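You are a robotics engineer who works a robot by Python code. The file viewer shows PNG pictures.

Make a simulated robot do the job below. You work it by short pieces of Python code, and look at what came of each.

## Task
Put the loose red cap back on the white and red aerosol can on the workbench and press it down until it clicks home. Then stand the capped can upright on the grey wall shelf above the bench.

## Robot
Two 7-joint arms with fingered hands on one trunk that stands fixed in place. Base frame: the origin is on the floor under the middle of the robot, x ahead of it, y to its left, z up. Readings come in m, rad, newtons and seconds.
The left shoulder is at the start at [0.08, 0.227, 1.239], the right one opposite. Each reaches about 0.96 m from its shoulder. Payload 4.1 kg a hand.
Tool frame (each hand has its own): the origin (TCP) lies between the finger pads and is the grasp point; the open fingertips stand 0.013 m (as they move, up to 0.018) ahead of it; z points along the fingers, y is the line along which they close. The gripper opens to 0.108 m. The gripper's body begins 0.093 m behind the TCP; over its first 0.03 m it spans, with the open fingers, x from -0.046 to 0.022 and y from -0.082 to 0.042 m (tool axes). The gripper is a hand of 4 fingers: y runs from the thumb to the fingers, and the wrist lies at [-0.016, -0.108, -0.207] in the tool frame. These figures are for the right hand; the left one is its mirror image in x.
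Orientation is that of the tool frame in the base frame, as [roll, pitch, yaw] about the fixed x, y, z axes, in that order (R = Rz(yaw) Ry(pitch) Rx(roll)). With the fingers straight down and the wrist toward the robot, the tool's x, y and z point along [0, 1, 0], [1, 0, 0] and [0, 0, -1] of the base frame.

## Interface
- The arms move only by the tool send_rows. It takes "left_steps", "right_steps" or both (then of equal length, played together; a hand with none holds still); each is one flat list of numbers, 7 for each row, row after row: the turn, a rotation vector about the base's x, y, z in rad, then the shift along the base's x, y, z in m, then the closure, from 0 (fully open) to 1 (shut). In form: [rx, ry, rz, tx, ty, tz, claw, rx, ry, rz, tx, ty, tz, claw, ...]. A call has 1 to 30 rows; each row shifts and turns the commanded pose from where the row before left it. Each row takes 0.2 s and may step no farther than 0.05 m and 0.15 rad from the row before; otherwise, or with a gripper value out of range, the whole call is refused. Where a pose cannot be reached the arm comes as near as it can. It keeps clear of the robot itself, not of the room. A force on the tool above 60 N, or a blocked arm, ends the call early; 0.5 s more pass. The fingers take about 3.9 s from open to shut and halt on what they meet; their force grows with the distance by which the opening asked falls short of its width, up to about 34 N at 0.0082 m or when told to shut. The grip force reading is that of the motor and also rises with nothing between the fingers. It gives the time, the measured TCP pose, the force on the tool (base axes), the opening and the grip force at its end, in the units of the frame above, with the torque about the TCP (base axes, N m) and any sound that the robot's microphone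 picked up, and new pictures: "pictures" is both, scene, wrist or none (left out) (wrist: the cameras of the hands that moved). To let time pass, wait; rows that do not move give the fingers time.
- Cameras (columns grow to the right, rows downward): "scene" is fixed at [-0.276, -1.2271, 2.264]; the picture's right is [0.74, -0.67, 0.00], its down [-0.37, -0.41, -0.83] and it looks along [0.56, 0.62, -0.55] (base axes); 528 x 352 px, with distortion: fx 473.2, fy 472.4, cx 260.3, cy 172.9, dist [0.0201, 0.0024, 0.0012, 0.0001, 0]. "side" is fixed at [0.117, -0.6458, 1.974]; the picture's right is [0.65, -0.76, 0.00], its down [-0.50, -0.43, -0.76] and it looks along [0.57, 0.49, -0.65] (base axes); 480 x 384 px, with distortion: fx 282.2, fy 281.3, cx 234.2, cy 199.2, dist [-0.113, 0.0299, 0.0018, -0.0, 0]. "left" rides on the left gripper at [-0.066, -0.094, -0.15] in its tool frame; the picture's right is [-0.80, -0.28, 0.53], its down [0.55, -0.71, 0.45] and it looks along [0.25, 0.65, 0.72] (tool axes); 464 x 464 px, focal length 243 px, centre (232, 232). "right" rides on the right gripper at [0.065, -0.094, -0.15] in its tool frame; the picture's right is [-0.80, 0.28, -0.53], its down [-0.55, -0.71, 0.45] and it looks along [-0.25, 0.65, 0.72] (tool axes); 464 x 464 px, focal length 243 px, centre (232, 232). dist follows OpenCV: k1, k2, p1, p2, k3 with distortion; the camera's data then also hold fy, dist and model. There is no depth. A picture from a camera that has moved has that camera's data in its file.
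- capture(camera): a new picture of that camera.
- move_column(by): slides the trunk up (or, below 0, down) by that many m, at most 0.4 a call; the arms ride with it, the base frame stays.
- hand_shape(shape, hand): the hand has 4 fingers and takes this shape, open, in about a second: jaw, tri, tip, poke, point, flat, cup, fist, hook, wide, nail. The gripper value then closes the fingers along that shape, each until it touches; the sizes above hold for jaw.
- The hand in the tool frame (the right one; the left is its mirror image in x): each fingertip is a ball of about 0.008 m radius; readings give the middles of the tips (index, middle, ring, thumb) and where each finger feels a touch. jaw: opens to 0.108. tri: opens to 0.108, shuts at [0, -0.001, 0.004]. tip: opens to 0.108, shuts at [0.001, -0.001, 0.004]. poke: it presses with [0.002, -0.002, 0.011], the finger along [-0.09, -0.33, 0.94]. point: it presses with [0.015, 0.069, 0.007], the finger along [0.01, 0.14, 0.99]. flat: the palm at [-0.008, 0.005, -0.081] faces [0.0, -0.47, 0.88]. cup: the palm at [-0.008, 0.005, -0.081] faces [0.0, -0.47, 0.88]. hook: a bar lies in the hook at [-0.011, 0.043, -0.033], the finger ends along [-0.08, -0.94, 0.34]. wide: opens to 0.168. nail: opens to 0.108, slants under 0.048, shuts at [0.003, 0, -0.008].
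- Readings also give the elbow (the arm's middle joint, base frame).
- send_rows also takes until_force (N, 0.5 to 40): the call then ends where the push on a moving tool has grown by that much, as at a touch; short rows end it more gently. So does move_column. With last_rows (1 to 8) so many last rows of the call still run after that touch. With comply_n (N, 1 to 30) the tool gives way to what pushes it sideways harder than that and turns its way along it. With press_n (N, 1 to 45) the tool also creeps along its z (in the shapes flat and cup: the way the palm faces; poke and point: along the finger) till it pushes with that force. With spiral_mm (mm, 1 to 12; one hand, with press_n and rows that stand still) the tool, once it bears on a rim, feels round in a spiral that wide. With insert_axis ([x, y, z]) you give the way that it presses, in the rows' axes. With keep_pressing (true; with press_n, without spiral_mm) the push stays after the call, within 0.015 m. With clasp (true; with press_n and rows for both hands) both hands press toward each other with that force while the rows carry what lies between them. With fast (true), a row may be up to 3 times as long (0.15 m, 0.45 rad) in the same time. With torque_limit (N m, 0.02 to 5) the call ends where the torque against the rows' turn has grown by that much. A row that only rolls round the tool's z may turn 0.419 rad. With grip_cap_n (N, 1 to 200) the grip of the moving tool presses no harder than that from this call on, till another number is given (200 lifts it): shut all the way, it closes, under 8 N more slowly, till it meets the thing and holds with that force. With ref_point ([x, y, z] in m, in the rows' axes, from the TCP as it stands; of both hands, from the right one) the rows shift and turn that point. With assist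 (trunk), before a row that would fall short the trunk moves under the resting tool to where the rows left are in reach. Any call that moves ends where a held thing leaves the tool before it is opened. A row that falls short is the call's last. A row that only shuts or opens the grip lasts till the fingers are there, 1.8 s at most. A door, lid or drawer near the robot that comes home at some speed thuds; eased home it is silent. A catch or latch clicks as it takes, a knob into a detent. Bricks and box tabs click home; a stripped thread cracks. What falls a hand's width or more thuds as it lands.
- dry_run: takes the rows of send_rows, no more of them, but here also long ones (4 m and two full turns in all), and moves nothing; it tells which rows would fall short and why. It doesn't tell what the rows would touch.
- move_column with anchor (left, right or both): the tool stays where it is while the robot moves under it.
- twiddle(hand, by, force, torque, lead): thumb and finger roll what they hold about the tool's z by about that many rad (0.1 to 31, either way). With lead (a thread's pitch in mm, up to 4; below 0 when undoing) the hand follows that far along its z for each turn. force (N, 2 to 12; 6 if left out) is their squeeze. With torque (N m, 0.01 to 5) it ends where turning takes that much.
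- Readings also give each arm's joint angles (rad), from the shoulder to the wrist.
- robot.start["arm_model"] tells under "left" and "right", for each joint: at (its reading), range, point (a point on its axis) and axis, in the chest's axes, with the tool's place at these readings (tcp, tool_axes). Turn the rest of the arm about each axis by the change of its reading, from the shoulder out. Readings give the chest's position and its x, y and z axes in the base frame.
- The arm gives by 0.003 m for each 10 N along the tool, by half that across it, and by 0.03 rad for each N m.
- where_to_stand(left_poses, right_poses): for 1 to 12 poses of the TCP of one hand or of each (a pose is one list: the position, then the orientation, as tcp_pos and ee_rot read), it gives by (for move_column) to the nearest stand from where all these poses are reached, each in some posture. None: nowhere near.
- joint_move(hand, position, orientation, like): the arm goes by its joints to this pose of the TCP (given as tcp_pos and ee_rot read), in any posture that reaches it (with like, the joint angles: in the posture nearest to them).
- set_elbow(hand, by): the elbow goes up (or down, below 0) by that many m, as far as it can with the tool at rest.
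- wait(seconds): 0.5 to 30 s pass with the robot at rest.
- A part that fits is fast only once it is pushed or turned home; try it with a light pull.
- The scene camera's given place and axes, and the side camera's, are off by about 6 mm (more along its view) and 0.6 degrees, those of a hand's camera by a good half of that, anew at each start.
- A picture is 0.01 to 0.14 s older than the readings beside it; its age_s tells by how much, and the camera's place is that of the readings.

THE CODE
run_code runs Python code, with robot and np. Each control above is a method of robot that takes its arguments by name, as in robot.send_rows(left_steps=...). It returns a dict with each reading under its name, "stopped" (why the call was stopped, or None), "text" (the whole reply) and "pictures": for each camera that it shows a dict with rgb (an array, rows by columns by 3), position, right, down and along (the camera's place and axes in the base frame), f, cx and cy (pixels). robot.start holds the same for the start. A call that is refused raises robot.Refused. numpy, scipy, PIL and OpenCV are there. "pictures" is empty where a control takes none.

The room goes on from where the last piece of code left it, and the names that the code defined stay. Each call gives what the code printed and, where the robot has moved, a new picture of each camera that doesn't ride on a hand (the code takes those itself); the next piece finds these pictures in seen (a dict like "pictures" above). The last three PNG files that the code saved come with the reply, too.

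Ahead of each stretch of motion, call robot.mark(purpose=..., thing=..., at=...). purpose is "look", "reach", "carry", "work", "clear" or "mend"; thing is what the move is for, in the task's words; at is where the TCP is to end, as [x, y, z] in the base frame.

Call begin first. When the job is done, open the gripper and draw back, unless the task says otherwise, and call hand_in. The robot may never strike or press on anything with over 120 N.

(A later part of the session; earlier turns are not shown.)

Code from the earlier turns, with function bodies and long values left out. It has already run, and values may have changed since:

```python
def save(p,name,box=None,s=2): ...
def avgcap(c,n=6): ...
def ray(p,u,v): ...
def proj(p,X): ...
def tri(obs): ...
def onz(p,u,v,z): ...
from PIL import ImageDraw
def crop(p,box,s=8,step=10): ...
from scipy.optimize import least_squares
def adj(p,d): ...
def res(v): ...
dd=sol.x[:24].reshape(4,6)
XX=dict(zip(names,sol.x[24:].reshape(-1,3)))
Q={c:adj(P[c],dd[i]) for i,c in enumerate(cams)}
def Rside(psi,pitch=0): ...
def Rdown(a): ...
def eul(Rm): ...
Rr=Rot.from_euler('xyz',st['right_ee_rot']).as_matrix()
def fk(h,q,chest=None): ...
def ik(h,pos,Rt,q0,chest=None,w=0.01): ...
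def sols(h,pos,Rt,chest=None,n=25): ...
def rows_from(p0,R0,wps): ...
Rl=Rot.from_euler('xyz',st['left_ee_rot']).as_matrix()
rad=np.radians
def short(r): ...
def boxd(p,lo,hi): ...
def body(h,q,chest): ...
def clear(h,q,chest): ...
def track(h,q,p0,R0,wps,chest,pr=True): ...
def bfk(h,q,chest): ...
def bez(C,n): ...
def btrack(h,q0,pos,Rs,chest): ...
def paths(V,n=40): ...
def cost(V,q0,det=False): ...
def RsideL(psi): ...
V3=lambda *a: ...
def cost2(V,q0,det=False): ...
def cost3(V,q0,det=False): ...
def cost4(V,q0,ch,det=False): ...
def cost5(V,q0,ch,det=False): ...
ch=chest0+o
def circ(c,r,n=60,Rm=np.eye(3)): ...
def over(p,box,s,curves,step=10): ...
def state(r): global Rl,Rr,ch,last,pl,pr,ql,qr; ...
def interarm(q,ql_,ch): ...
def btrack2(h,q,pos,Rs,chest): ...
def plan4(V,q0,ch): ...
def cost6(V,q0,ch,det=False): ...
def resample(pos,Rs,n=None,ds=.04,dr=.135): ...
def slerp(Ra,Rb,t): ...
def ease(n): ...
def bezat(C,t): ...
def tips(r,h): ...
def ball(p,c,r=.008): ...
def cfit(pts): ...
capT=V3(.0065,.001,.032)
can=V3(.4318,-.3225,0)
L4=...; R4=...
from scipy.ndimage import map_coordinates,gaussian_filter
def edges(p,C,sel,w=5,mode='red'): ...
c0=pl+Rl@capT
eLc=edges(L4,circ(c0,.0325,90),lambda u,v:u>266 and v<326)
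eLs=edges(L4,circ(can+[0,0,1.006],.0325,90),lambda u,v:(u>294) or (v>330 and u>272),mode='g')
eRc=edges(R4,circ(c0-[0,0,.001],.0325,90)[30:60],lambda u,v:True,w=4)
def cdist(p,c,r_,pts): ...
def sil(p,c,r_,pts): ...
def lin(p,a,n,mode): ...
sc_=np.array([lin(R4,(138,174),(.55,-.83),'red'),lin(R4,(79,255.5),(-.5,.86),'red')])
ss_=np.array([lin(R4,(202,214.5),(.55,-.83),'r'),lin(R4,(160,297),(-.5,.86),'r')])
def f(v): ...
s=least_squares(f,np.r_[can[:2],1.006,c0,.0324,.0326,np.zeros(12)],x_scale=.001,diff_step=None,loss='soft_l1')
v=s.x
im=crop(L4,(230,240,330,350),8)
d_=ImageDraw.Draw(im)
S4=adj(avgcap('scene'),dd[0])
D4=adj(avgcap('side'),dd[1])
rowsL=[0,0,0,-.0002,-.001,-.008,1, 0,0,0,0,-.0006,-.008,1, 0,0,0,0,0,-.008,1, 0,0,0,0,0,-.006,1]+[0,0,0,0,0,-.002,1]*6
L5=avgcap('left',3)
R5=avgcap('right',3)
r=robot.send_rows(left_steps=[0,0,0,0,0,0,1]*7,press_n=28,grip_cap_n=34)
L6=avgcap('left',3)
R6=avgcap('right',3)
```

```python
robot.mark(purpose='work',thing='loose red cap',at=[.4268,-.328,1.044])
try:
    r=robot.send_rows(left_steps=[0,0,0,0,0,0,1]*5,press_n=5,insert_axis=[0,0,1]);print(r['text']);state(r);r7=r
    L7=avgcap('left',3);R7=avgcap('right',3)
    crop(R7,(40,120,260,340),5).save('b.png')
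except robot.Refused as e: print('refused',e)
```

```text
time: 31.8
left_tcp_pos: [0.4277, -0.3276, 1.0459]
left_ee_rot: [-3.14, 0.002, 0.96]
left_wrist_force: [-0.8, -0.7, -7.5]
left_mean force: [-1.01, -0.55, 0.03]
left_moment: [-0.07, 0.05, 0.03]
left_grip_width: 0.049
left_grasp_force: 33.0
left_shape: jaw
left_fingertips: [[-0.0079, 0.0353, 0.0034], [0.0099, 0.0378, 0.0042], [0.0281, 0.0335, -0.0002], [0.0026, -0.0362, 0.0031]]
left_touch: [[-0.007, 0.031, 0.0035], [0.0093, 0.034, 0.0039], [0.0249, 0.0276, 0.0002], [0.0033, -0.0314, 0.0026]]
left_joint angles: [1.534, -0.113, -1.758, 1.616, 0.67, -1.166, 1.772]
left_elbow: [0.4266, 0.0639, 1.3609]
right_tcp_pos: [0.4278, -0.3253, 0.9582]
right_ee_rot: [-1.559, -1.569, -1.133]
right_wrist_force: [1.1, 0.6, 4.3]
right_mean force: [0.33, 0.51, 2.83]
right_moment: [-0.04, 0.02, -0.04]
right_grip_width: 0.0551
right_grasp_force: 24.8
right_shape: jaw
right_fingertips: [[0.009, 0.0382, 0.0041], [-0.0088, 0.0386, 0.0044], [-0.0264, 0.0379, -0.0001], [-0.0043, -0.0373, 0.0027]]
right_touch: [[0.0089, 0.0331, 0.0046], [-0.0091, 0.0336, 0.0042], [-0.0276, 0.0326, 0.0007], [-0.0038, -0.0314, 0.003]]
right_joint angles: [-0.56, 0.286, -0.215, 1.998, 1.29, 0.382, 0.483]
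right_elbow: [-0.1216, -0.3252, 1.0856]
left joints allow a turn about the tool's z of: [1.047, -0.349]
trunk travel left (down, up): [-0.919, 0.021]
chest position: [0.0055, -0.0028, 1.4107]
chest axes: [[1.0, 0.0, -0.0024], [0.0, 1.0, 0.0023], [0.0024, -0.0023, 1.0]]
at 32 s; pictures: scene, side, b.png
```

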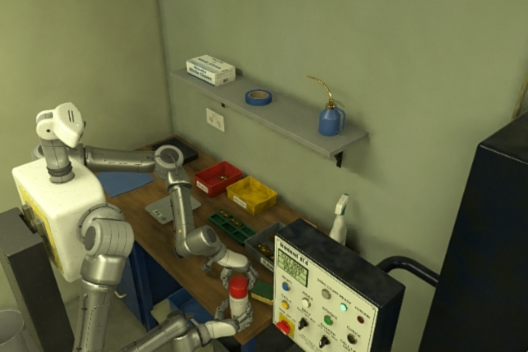

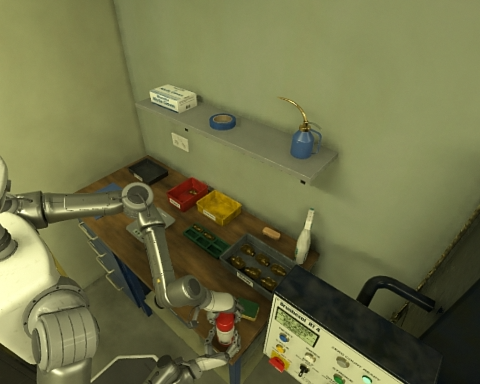

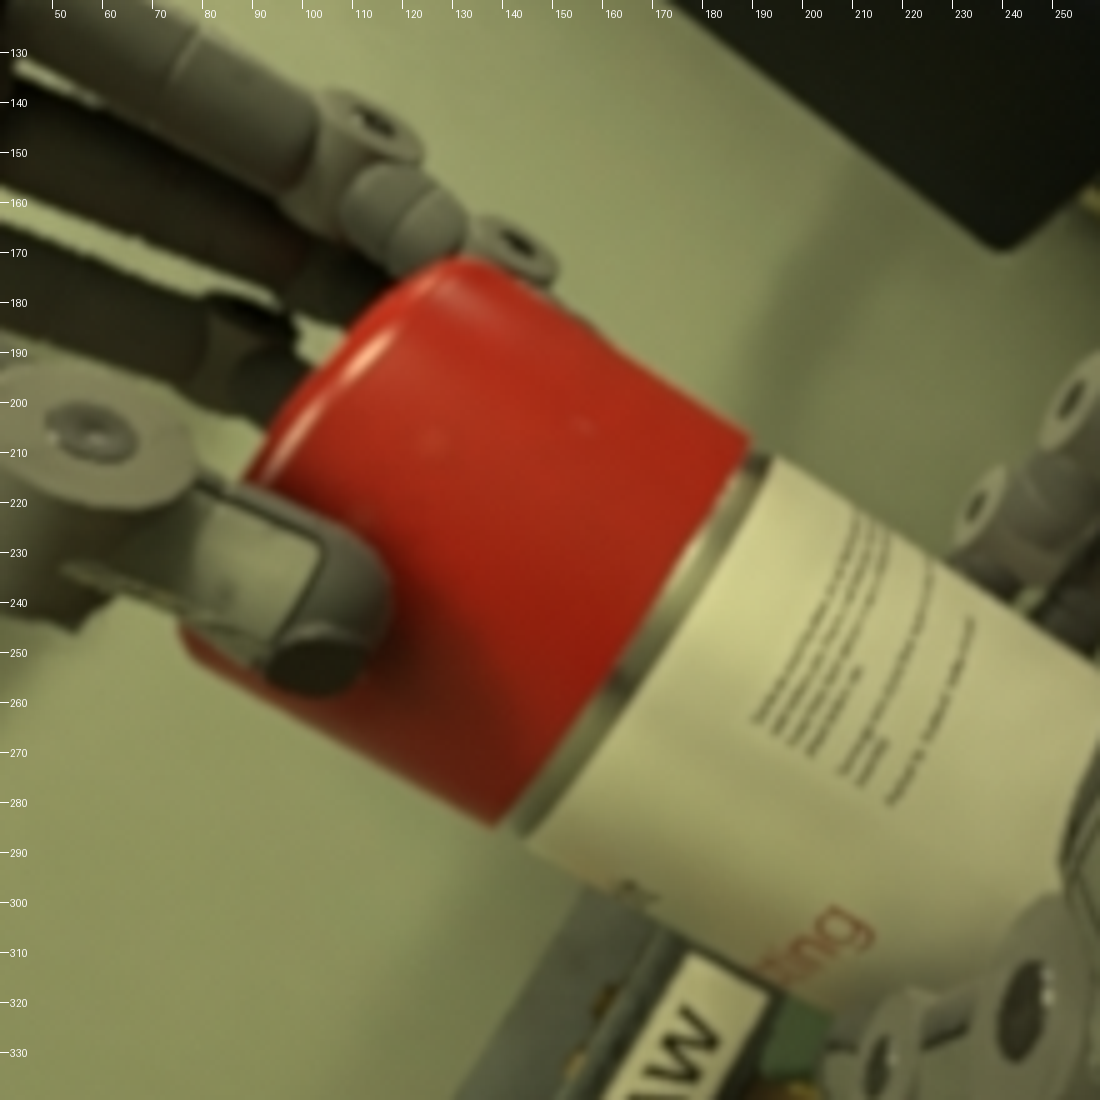

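```python
park=V3(.56,.10,1.15);t=ease(15)
ppL=np.r_[[pl+[0,0,.012],pl+[0,0,.032]],bezat([pl+[0,0,.032],pl+[0,0,.13],[.5,-.1,1.16],park],t)];RRL=np.r_[[Rl,Rl],slerp(Rl,Rdown(rad(-20)),t)]
print(ppL[:6]-pl)
rowsL=[0,0,0,0,0,0,.15]+rows_from(pl,Rl,[(p,R,.15 if k<2 else 0) for k,(p,R) in enumerate(zip(ppL,RRL))])
dr_=short(robot.dry_run(left_steps=rowsL));print(dr_)
if 'every row is in reach' in dr_:
    robot.mark(purpose='clear',thing='loose red cap',at=park.tolist())
    r=robot.send_rows(left_steps=rowsL);print(r['text']);state(r);r8=r
    R8=avgcap('right',3);crop(R8,(40,120,340,400),4).save('b.png')
    spot=V3(.91,-.042,0);t=ease(26)
    for psi in (26,18):
        Rs_=Rside(rad(psi))
        ppR=bezat([pr,pr+[0,0,.2],[.72,-.15,1.2],[.62,-.12,1.6],[.80,-.07,1.57],spot+[0,0,1.545]],t);RRR=slerp(Rr,Rs_,t)
        rowsR=rows_from(pr,Rr,[(p,R,1) for p,R in zip(ppR,RRR)]);print(psi,short(robot.dry_run(right_steps=rowsR)))
        QR,PT,_=btrack2('right',qr[None],ppR[None],RRR[None],ch)
        for k in range(0,26,2): print(ppR[k].round(3),QR[0,k].round(2),PT[0,k,3].round(2),clear('right',QR[0,k],ch),interarm(QR[0,k],ql,ch))
    print(np.linalg.norm(np.diff(ppR,axis=0),axis=1).max())
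```

```text
[[0.     0.     0.012 ]
 [0.     0.     0.032 ]
 [0.0003 0.001  0.0429]
 [0.0016 0.0051 0.0554]
 [0.0045 0.0141 0.0684]
 [0.0093 0.0293 0.0808]]
{'every row is in reach': ''}
time: 39.3
left_tcp_pos: [0.5619, 0.101, 1.1522]
left_ee_rot: [3.135, -0.001, 1.219]
left_wrist_force: [0.1, 0.7, -0.2]
left_moment: [0.01, -0.03, 0.03]
left_grip_width: 0.1056
left_grasp_force: 0.0
left_shape: jaw
left_fingertips: [[-0.0091, 0.0578, 0.0051], [0.0102, 0.0608, 0.0044], [0.0283, 0.0622, -0.0006], [0.0074, -0.0619, 0.0022]]
left_joint angles: [1.433, 1.044, -1.719, 2.321, 0.599, -1.058, 1.578]
left_elbow: [0.3893, 0.471, 1.4577]
right_tcp_pos: [0.4279, -0.3244, 0.9544]
right_ee_rot: [0.643, -1.57, 2.951]
right_wrist_force: [-0.5, 0.3, 0.3]
right_moment: [0.01, -0.01, -0.02]
right_grip_width: 0.0546
right_grasp_force: 24.9
right_shape: jaw
right_fingertips: [[0.009, 0.0382, 0.0041], [-0.0088, 0.0386, 0.0044], [-0.0264, 0.0379, -0.0001], [-0.0043, -0.0373, 0.0027]]
right_touch: [[0.0087, 0.0333, 0.0037], [-0.0088, 0.0335, 0.0039], [-0.0266, 0.033, 0.0013], [-0.0045, -0.0332, 0.0018]]
right_joint angles: [-0.559, 0.293, -0.22, 1.988, 1.283, 0.391, 0.496]
right_elbow: [-0.1186, -0.3274, 1.0879]
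left joints allow a turn about the tool's z of: [0.873, -1.571]
trunk travel left (down, up): [-0.919, 0.021]
chest position: [0.0032, -0.0007, 1.412]
chest axes: [[1.0, 0.0001, -0.0024], [-0.0001, 1.0, 0.0001], [0.0024, -0.0001, 1.0]]
26 {'every row is in reach': ''}
[ 0.429 -0.324  0.975] [-0.58  0.24 -0.15  2.05  1.36  0.29  0.39] [-0.12 -0.32  1.09] [0.063, 0.551, 0.047] 0.343
[ 0.441 -0.316  1.022] [-0.61  0.2  -0.02  2.19  1.93  0.17 -0.16] [-0.12 -0.22  1.08] [0.068, 0.519, 0.086] 0.343
[ 0.469 -0.298  1.076] [-0.48  0.45 -0.15  2.31  2.24  0.5  -0.35] [-0.09 -0.4   1.1 ] [0.087, 0.45, 0.131] 0.344
[ 0.51  -0.269  1.139] [-0.31  0.54 -0.2   2.41  2.47  0.74 -0.54] [-0.02 -0.43  1.09] [0.116, 0.377, 0.178] 0.29
[ 0.559 -0.233  1.212] [-0.05  0.54 -0.22  2.46  2.66  1.   -0.73] [ 0.08 -0.43  1.08] [0.152, 0.293, 0.24] 0.237
[ 0.607 -0.194  1.295] [ 0.24  0.48 -0.21  2.45  2.79  1.24 -0.9 ] [ 0.19 -0.41  1.09] [0.167, 0.207, 0.208] 0.176
[ 0.652 -0.157  1.379] [ 0.53  0.4  -0.19  2.37  2.86  1.43 -1.03] [ 0.3  -0.36  1.13] [0.112, 0.135, 0.188] 0.139
[ 0.695 -0.126  1.454] [ 0.77  0.34 -0.17  2.23  2.88  1.52 -1.09] [ 0.37 -0.32  1.18] [0.099, 0.09, 0.23] 0.142
[ 0.738 -0.101  1.51 ] [ 0.95  0.3  -0.15  2.05  2.88  1.52 -1.12] [ 0.42 -0.29  1.23] [0.118, 0.071, 0.281] 0.146
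[ 0.782 -0.081  1.542] [ 1.07  0.27 -0.15  1.86  2.87  1.45 -1.11] [ 0.44 -0.27  1.27] [0.14, 0.071, 0.319] 0.157
[ 0.827 -0.065  1.554] [ 1.15  0.25 -0.14  1.67  2.85  1.35 -1.08] [ 0.45 -0.25  1.29] [0.159, 0.077, 0.345] 0.162
[ 0.867 -0.053  1.553] [ 1.21  0.23 -0.14  1.49  2.83  1.24 -1.04] [ 0.46 -0.23  1.31] [0.174, 0.076, 0.364] 0.165
[ 0.898 -0.045  1.548] [ 1.25  0.21 -0.14  1.34  2.8   1.14 -1.  ] [ 0.46 -0.22  1.33] [0.186, 0.062, 0.38] 0.163
18 {'every row is in reach': ''}
[ 0.429 -0.324  0.975] [-0.58  0.24 -0.15  2.05  1.36  0.29  0.39] [-0.12 -0.31  1.09] [0.063, 0.552, 0.047] 0.343
[ 0.441 -0.316  1.022] [-0.6   0.19 -0.01  2.19  1.97  0.17 -0.21] [-0.12 -0.23  1.08] [0.068, 0.519, 0.086] 0.343
[ 0.469 -0.298  1.076] [-0.49  0.42 -0.14  2.31  2.25  0.49 -0.38] [-0.09 -0.38  1.09] [0.087, 0.451, 0.131] 0.344
[ 0.51  -0.269  1.139] [-0.31  0.49 -0.19  2.41  2.46  0.75 -0.58] [-0.03 -0.41  1.08] [0.116, 0.378, 0.178] 0.288
[ 0.559 -0.233  1.212] [-0.06  0.47 -0.21  2.46  2.62  1.01 -0.78] [ 0.07 -0.41  1.07] [0.152, 0.295, 0.236] 0.232
[ 0.607 -0.194  1.295] [ 0.23  0.39 -0.21  2.46  2.72  1.26 -0.96] [ 0.19 -0.37  1.07] [0.184, 0.21, 0.2] 0.163
[ 0.652 -0.157  1.379] [ 0.52  0.3  -0.18  2.38  2.74  1.45 -1.09] [ 0.3  -0.33  1.11] [0.139, 0.139, 0.175] 0.123
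[ 0.695 -0.126  1.454] [ 0.76  0.24 -0.16  2.23  2.73  1.54 -1.16] [ 0.37 -0.28  1.17] [0.136, 0.095, 0.216] 0.126
[ 0.738 -0.101  1.51 ] [ 0.95  0.2  -0.14  2.05  2.71  1.55 -1.18] [ 0.41 -0.25  1.22] [0.157, 0.075, 0.27] 0.127
[ 0.782 -0.081  1.542] [ 1.07  0.17 -0.12  1.85  2.69  1.49 -1.15] [ 0.44 -0.23  1.26] [0.179, 0.074, 0.311] 0.134
[ 0.827 -0.065  1.554] [ 1.16  0.15 -0.12  1.66  2.66  1.4  -1.09] [ 0.45 -0.21  1.29] [0.196, 0.077, 0.34] 0.138
[ 0.867 -0.053  1.553] [ 1.22  0.13 -0.11  1.47  2.62  1.3  -1.03] [ 0.45 -0.2   1.31] [0.21, 0.076, 0.362] 0.136
[ 0.898 -0.045  1.548] [ 1.28  0.11 -0.1   1.31  2.59  1.22 -0.97] [ 0.46 -0.19  1.33] [0.222, 0.063, 0.38] 0.136
0.0520229988108845
at 39 s; pictures: scene, side, b.png
```

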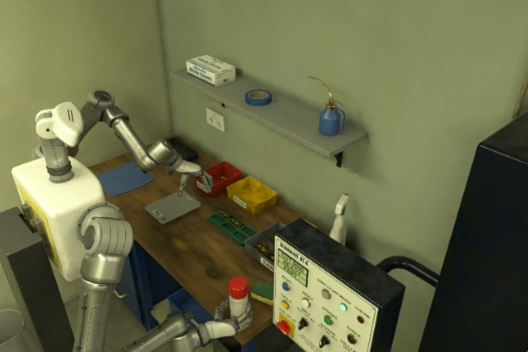

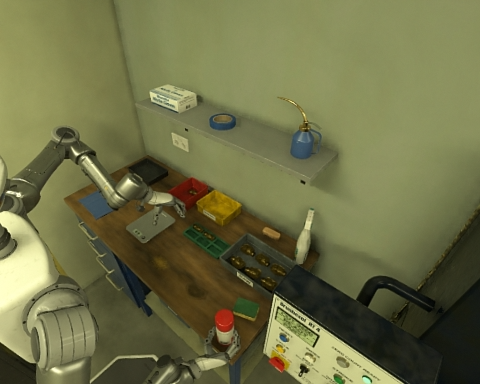

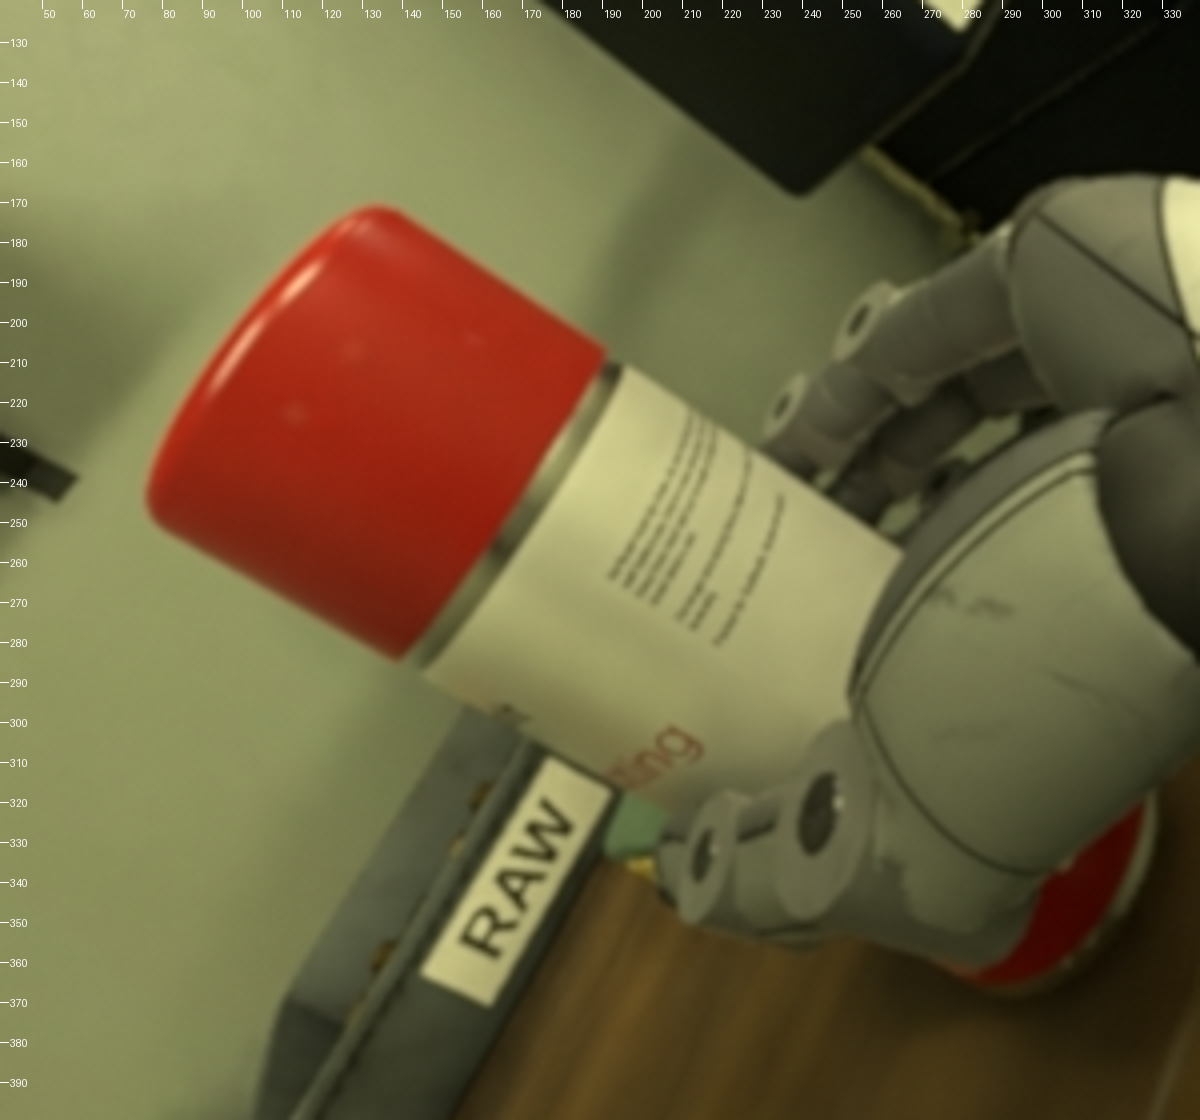

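```python
Rs_=Rside(rad(17));t=ease(29)
ppR=bezat([pr,pr+[0,0,.2],[.76,-.15,1.2],[.62,-.12,1.6],[.84,-.06,1.575],spot+[0,0,1.53]],t);RRR=slerp(Rr,Rs_,t/.6)
rowsR=rows_from(pr,Rr,[(p,R,1) for p,R in zip(ppR,RRR)]);dr_=short(robot.dry_run(right_steps=rowsR));print(dr_,np.linalg.norm(np.diff(ppR,axis=0),axis=1).max(),ppR[-12:])
if 'every row is in reach' in dr_:
    robot.mark(purpose='carry',thing='capped can',at=[.91,-.042,1.502])
    r=robot.send_rows(right_steps=rowsR);print(r['text']);state(r);r9=r
    R9=avgcap('right',3);save(R9,'right.png')
    c=pr+Rr@V3(0,.0006,.004)
    over(R9,(40,120,340,400),4,[circ(c+[0,0,-.0735],.0325),circ(c+[0,0,.051],.0325)]).save('b.png')
    crop(avgcap('side',3),(170,60,340,200),6).save('a.png')
```

```text
{'every row is in reach': ''} 0.047326499581742 [[ 0.7387 -0.1079  1.4881]
 [ 0.7581 -0.0969  1.5097]
 [ 0.7777 -0.087   1.5262]
 [ 0.7974 -0.0783  1.5379]
 [ 0.8168 -0.0706  1.545 ]
 [ 0.8354 -0.0639  1.5482]
 [ 0.8528 -0.0582  1.5484]
 [ 0.8686 -0.0534  1.5463]
 [ 0.8823 -0.0494  1.5427]
 [ 0.8938 -0.0463  1.5385]
 [ 0.903  -0.0438  1.5341]
 [ 0.91   -0.042   1.53  ]]
time: 41.3
left_tcp_pos: [0.5621, 0.1009, 1.1517]
left_ee_rot: [3.135, -0.001, 1.219]
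left_wrist_force: [0.1, 0.1, -0.3]
left_moment: [0.03, -0.01, 0.0]
left_grip_width: 0.1056
left_grasp_force: 0.1
left_shape: jaw
left_fingertips: [[-0.0091, 0.0578, 0.0051], [0.0102, 0.0608, 0.0044], [0.0283, 0.0622, -0.0006], [0.0074, -0.0619, 0.0022]]
left_joint angles: [1.436, 1.045, -1.717, 2.327, 0.6, -1.061, 1.578]
left_elbow: [0.3911, 0.4713, 1.4563]
right_tcp_pos: [0.5138, -0.2738, 1.1328]
right_ee_rot: [1.583, -1.567, 1.951]
right_wrist_force: [0.7, 0.4, 0.3]
right_moment: [-0.01, 0.07, -0.01]
right_grip_width: 0.0235
right_grasp_force: 0.2
right_shape: jaw
right_fingertips: [[0.0091, 0.0196, 0.0037], [-0.0094, 0.024, 0.0041], [-0.0266, 0.0269, 0.0], [0.0004, -0.0165, 0.0027]]
right_joint angles: [-0.314, 0.485, -0.206, 2.407, 2.41, 0.771, -0.548]
right_elbow: [-0.0229, -0.4094, 1.0777]
right joints allow a turn about the tool's z of: [0.524, -6.283]
trunk travel left (down, up): [-0.918, 0.022]
chest position: [0.0048, -0.0, 1.4099]
chest axes: [[1.0, -0.0002, -0.0035], [0.0002, 1.0, -0.0001], [0.0035, 0.0001, 1.0]]
stopped in row 8 (right hand): the held thing left the tool; the commanded pose is now the measured one
at 43 s; pictures: scene, side, right.png, b.png, a.png
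```

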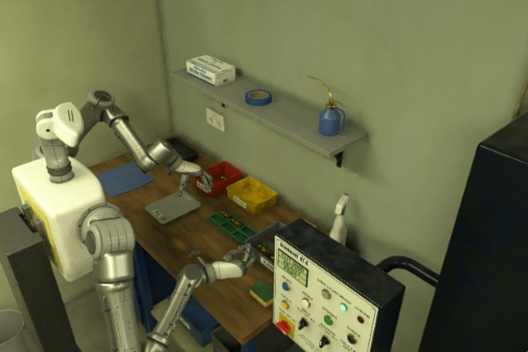

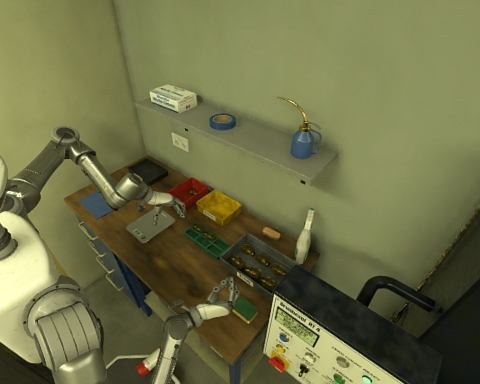

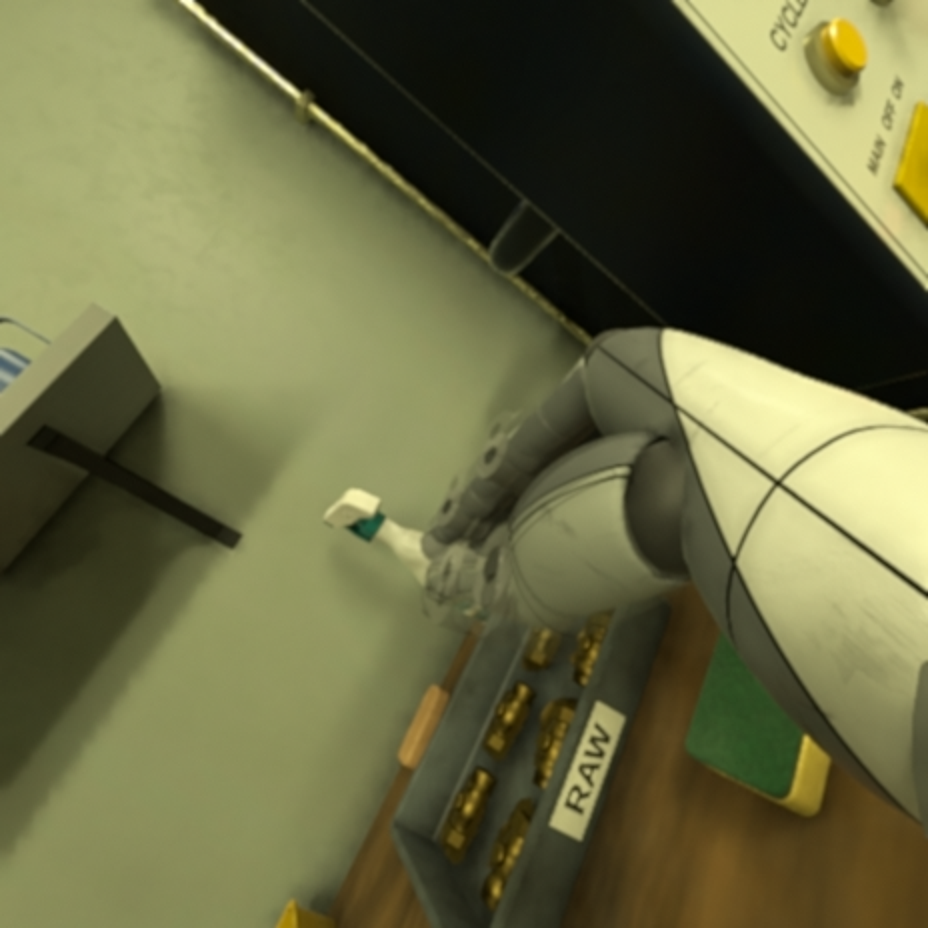

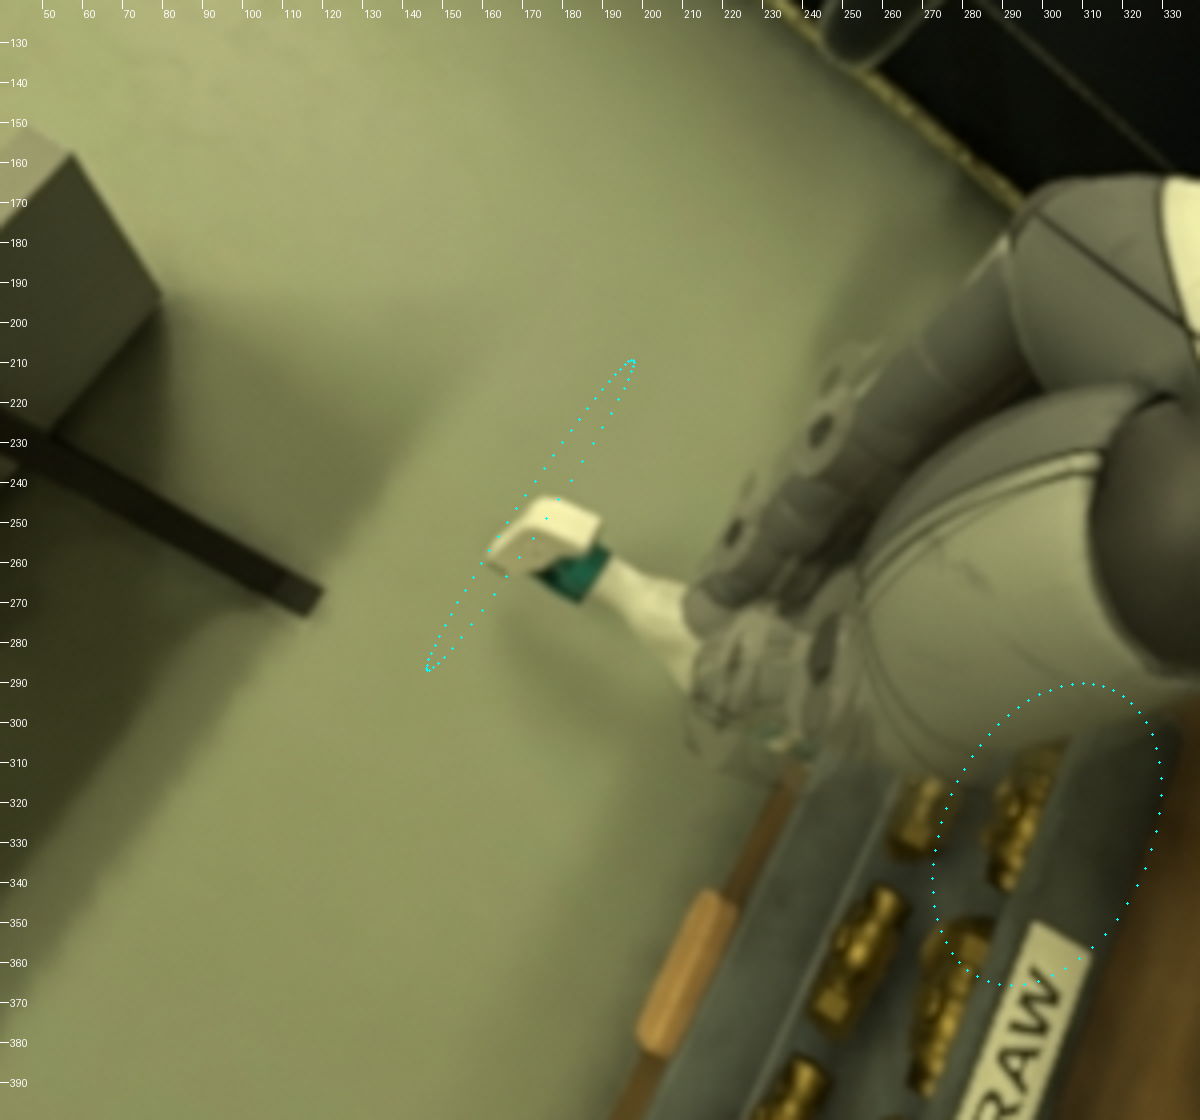

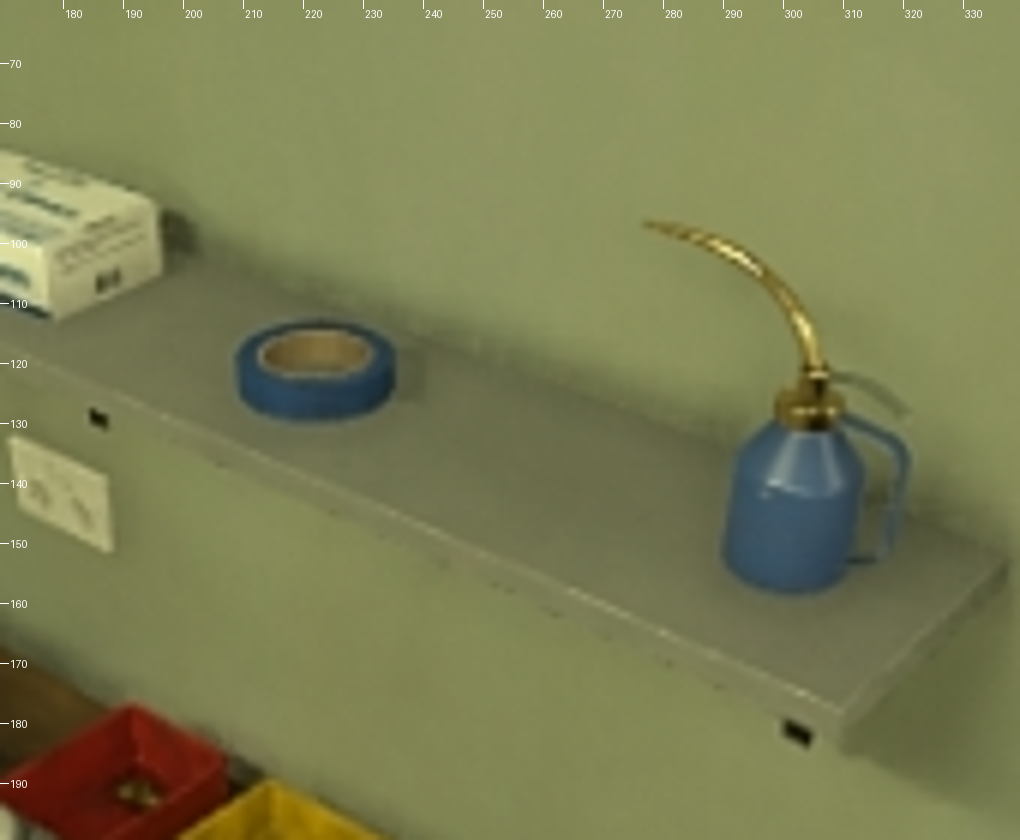

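```python
r=robot.capture(camera='side');print(r['text'])
D10=adj(avgcap('side',3),dd[1]);S10=adj(avgcap('scene',3),dd[0]);L10=avgcap('left',2)
crop(D10,(60,280,260,384),6).save('a.png');crop(S10,(60,230,300,352),5).save('b.png');save(L10,'left.png')
print(robot.capture(camera='side')['text'])
for z in (0.03,.15,.3,.5,.7): print(z,onz(D10,148,364,z))
```

```text
taken
taken
0.03 [0.2166 0.1837 0.03  ]
0.15 [0.2105 0.1324 0.15  ]
0.3 [0.2028 0.0682 0.3   ]
0.5 [ 0.1927 -0.0174  0.5   ]
0.7 [ 0.1825 -0.1031  0.7   ]
at 43 s; pictures: a.png, b.png, left.png
```

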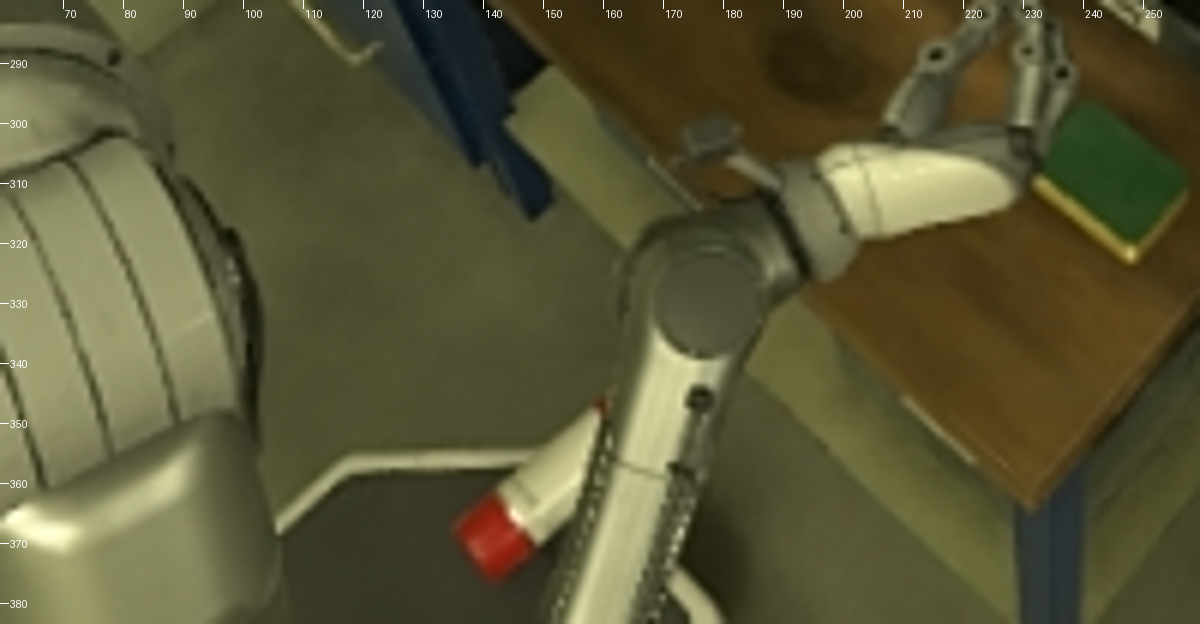

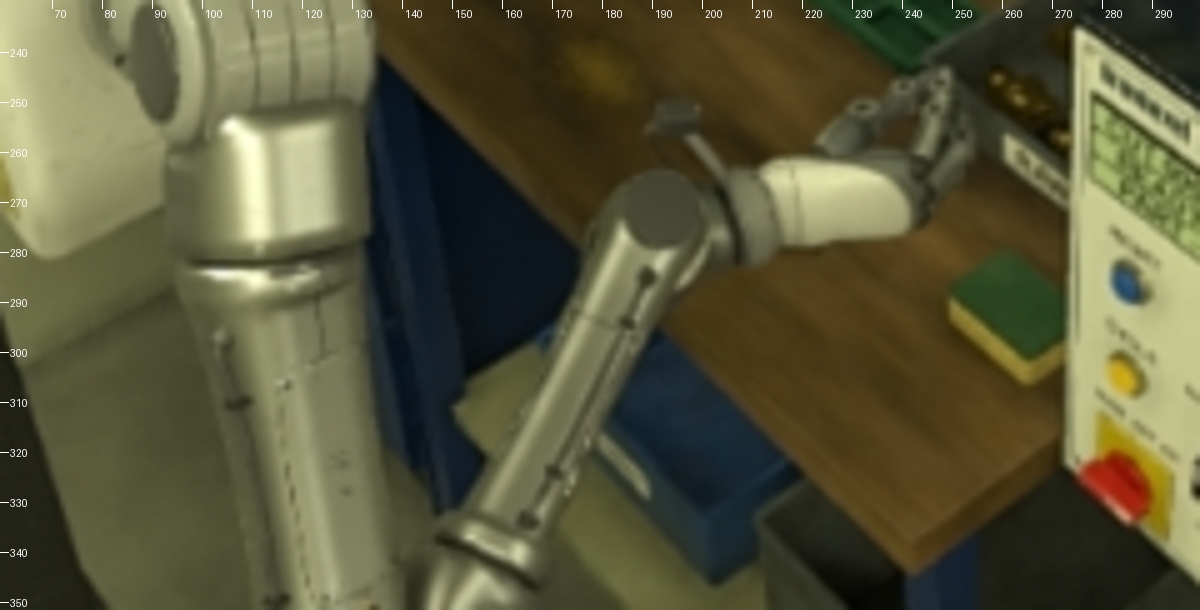

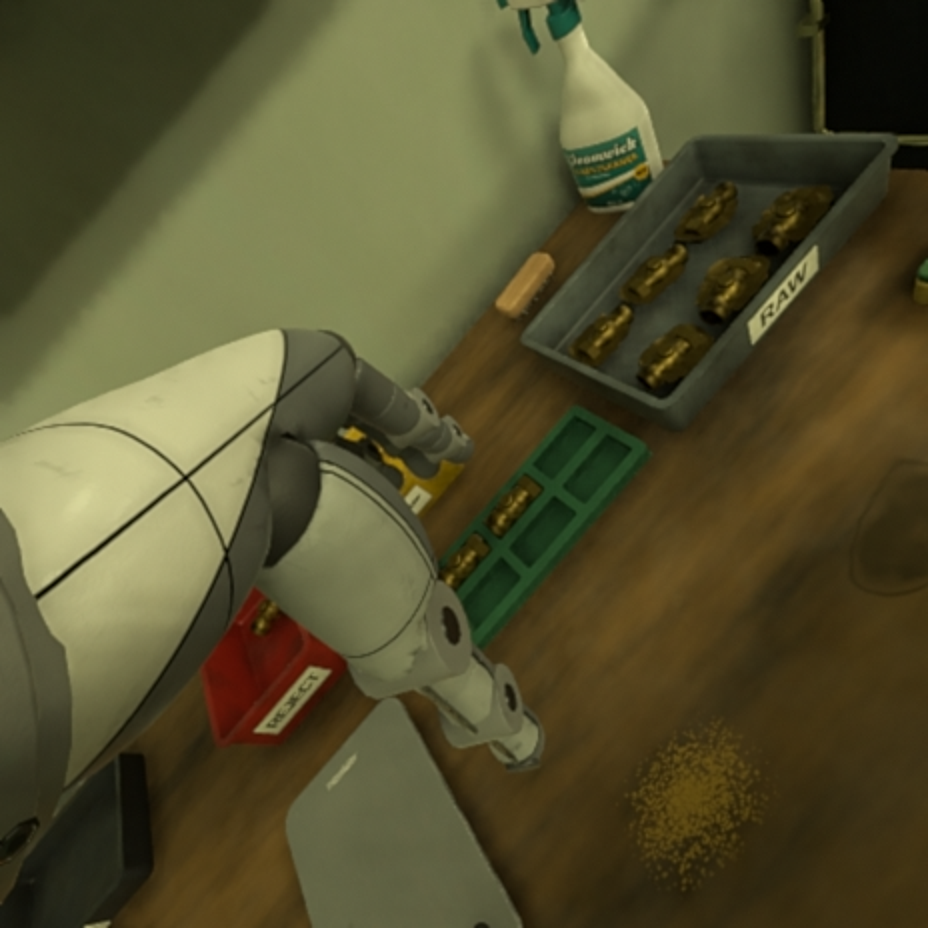

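```python
robot.mark(purpose='mend',thing='capped can',at=pr.tolist())
r=robot.wait(seconds=1.5);print(r['text']);state(r)
D10=adj(avgcap('side',4),dd[1]);S10=adj(avgcap('scene',3),dd[0])
crop(D10,(60,280,280,384),5).save('a.png');crop(Q['side'],(60,280,280,384),5).save('b.png');crop(Q['left'],(340,360,464,464),7).save('c.png')
```

```text
time: 44.4
left_tcp_pos: [0.5611, 0.0995, 1.1515]
left_ee_rot: [3.135, -0.001, 1.219]
left_wrist_force: [0.1, -0.2, -0.5]
left_mean force: [0.15, 0.01, 0.15]
left_moment: [0.0, -0.05, -0.02]
left_grip_width: 0.1056
left_grasp_force: 0.1
left_shape: jaw
left_fingertips: [[-0.0091, 0.0578, 0.0051], [0.0102, 0.0608, 0.0044], [0.0283, 0.0622, -0.0006], [0.0074, -0.0619, 0.0022]]
left_joint angles: [1.435, 1.045, -1.717, 2.325, 0.6, -1.061, 1.578]
left_elbow: [0.3921, 0.4737, 1.4552]
right_tcp_pos: [0.5134, -0.2739, 1.133]
right_ee_rot: [1.254, -1.565, 2.282]
right_wrist_force: [0.6, -0.1, 0.5]
right_mean force: [-0.1, 0.0, -0.1]
right_moment: [-0.01, 0.01, 0.01]
right_grip_width: 0.0001
right_grasp_force: 2.8
right_shape: jaw
right_fingertips: [[0.0097, 0.0062, 0.0054], [-0.01, 0.0064, 0.0032], [-0.0267, 0.0038, -0.0002], [0.0022, -0.0047, 0.0036]]
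right_joint angles: [-0.314, 0.485, -0.206, 2.405, 2.409, 0.768, -0.546]
right_elbow: [-0.0229, -0.4094, 1.0777]
trunk travel left (down, up): [-0.918, 0.022]
chest position: [0.0047, -0.0002, 1.411]
chest axes: [[1.0, 0.0, -0.0027], [0.0, 1.0, 0.0001], [0.0027, -0.0001, 1.0]]
at 44 s; pictures: scene, side, a.png, b.png, c.png
```

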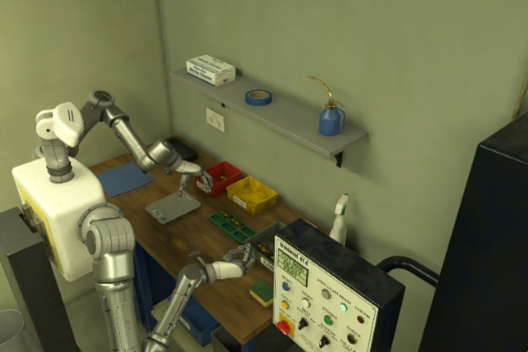

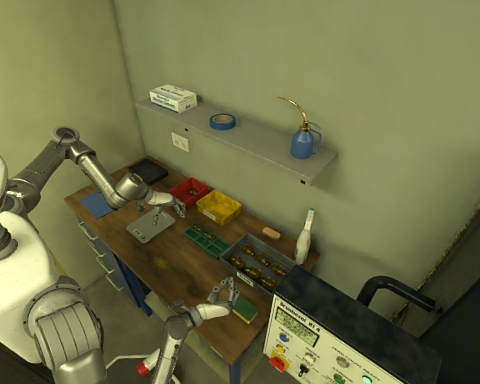

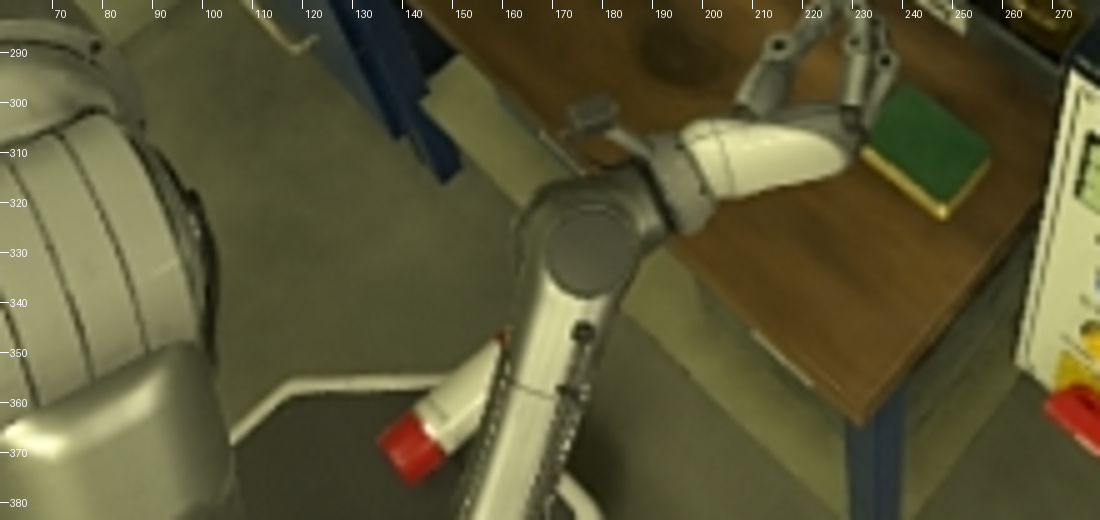

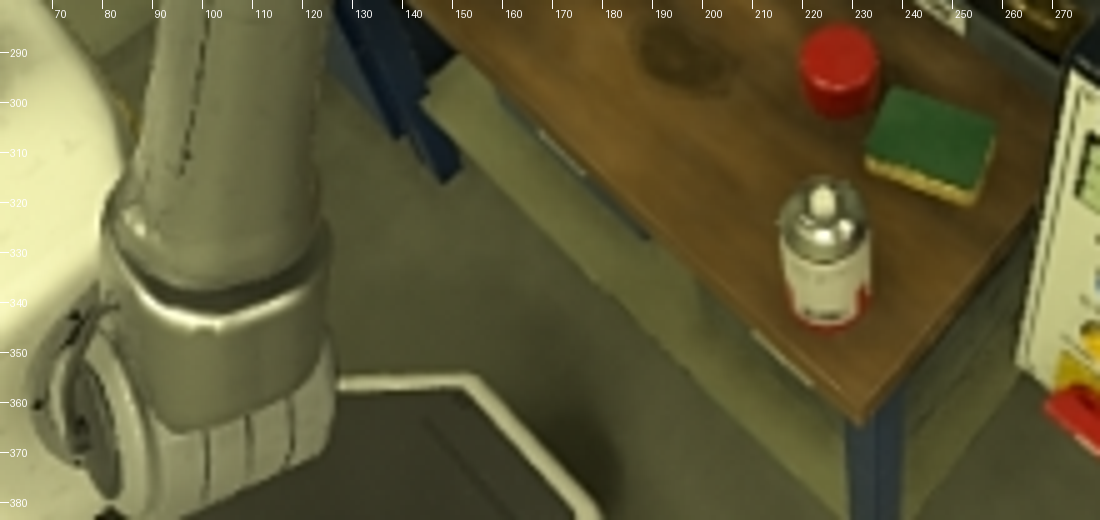

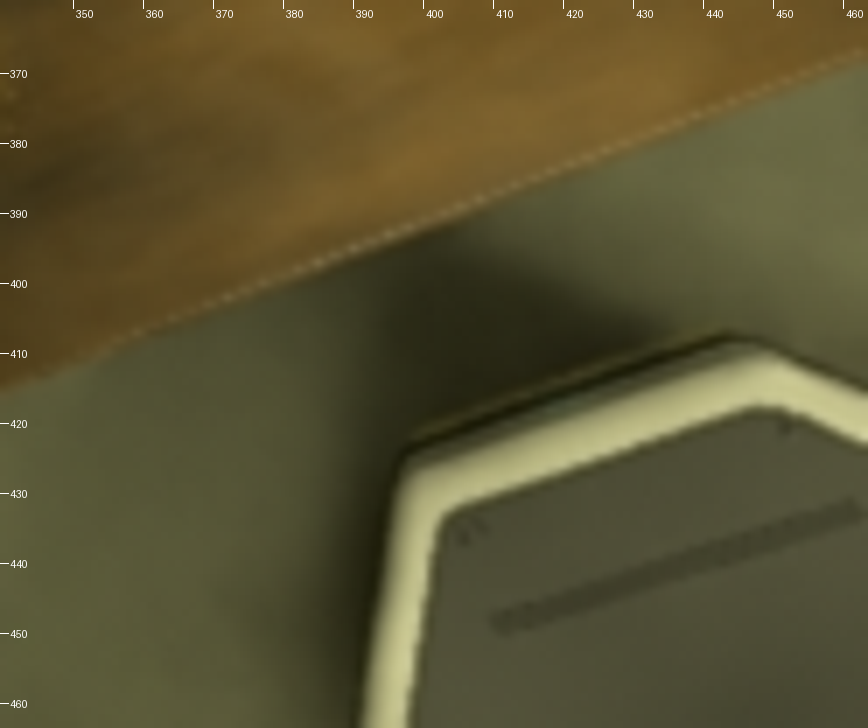

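```python
print('base corner',tri([(Q['side'],153.7,355.7),(Q['left'],399.5,429.5)]))
zb=tri([(Q['side'],153.7,355.7),(Q['left'],399.5,429.5)])[0][2]
print(onz(Q['left'],448,413.5,zb),onz(D10,117,356.5,zb),onz(D10,106,367,zb),onz(D10,179,383,zb))
for z in(zb+.0325,):
    print('cap end',onz(D10,138.5,372,z),'cap rim',onz(D10,145,365.5,z),'sil',onz(D10,135,368,z),onz(D10,160,345.5,z),onz(D10,142,376.3,z),onz(D10,154,366,z))
a0=onz(D10,232.3,310,.91);b0=onz(D10,254.3,317.8,.91);a1=onz(D10,232,308.5,.91);b1=onz(D10,248,320.8,.91);c1=onz(D10,257.7,310.3,.91);d1=onz(D10,240.7,296.3,.91)
ang=lambda v:np.degrees(np.arctan2(v[1],v[0]))
print(ang(b0-a0),ang(b1-a1),ang(c1-d1),(a1+b1+c1+d1)/4,(XX['sp1']+XX['sp2']+XX['sp3']+XX['sp4'])/4)
print('leg foot',onz(D10,148,316,0),'drawer handle',tri([(D10,118,290),(Q['scene'],104,222)]))
print('chest corners', onz(S10,67,281,ch[2]-.3))
save(S10,'a.png',(0,60,300,352),4);save(D10,'b.png',(0,100,260,384),4)
```

```text
base corner (array([0.2579, 0.1035, 0.2463]), [array([ 0.1, -0. ]), array([0. , 0.2])])
[ 0.255  -0.1046  0.2463] [0.106  0.2602 0.2463] [0.0284 0.2567 0.2463] [ 0.2587 -0.1165  0.2463]
cap end [0.1414 0.0821 0.2788] cap rim [0.1874 0.0832 0.2788] sil [0.1406 0.114  0.2788] [0.3165 0.1087 0.2788] [0.1411 0.0495 0.2788] [0.2202 0.0435 0.2788]
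-70.35034321079627 -89.01223960036023 -92.43532124911454 [ 0.5606 -0.3128  0.91  ] [ 0.5697 -0.3116  0.9111]
leg foot [0.4264 0.4694 0.    ] drawer handle (array([ 0.1533, -0.157 ,  1.3703]), [array([-26.3,   3.2]), array([21.9,  1.2])])
chest corners [-0.0097  0.0157  1.111 ]
at 44 s; pictures: a.png, b.png
```

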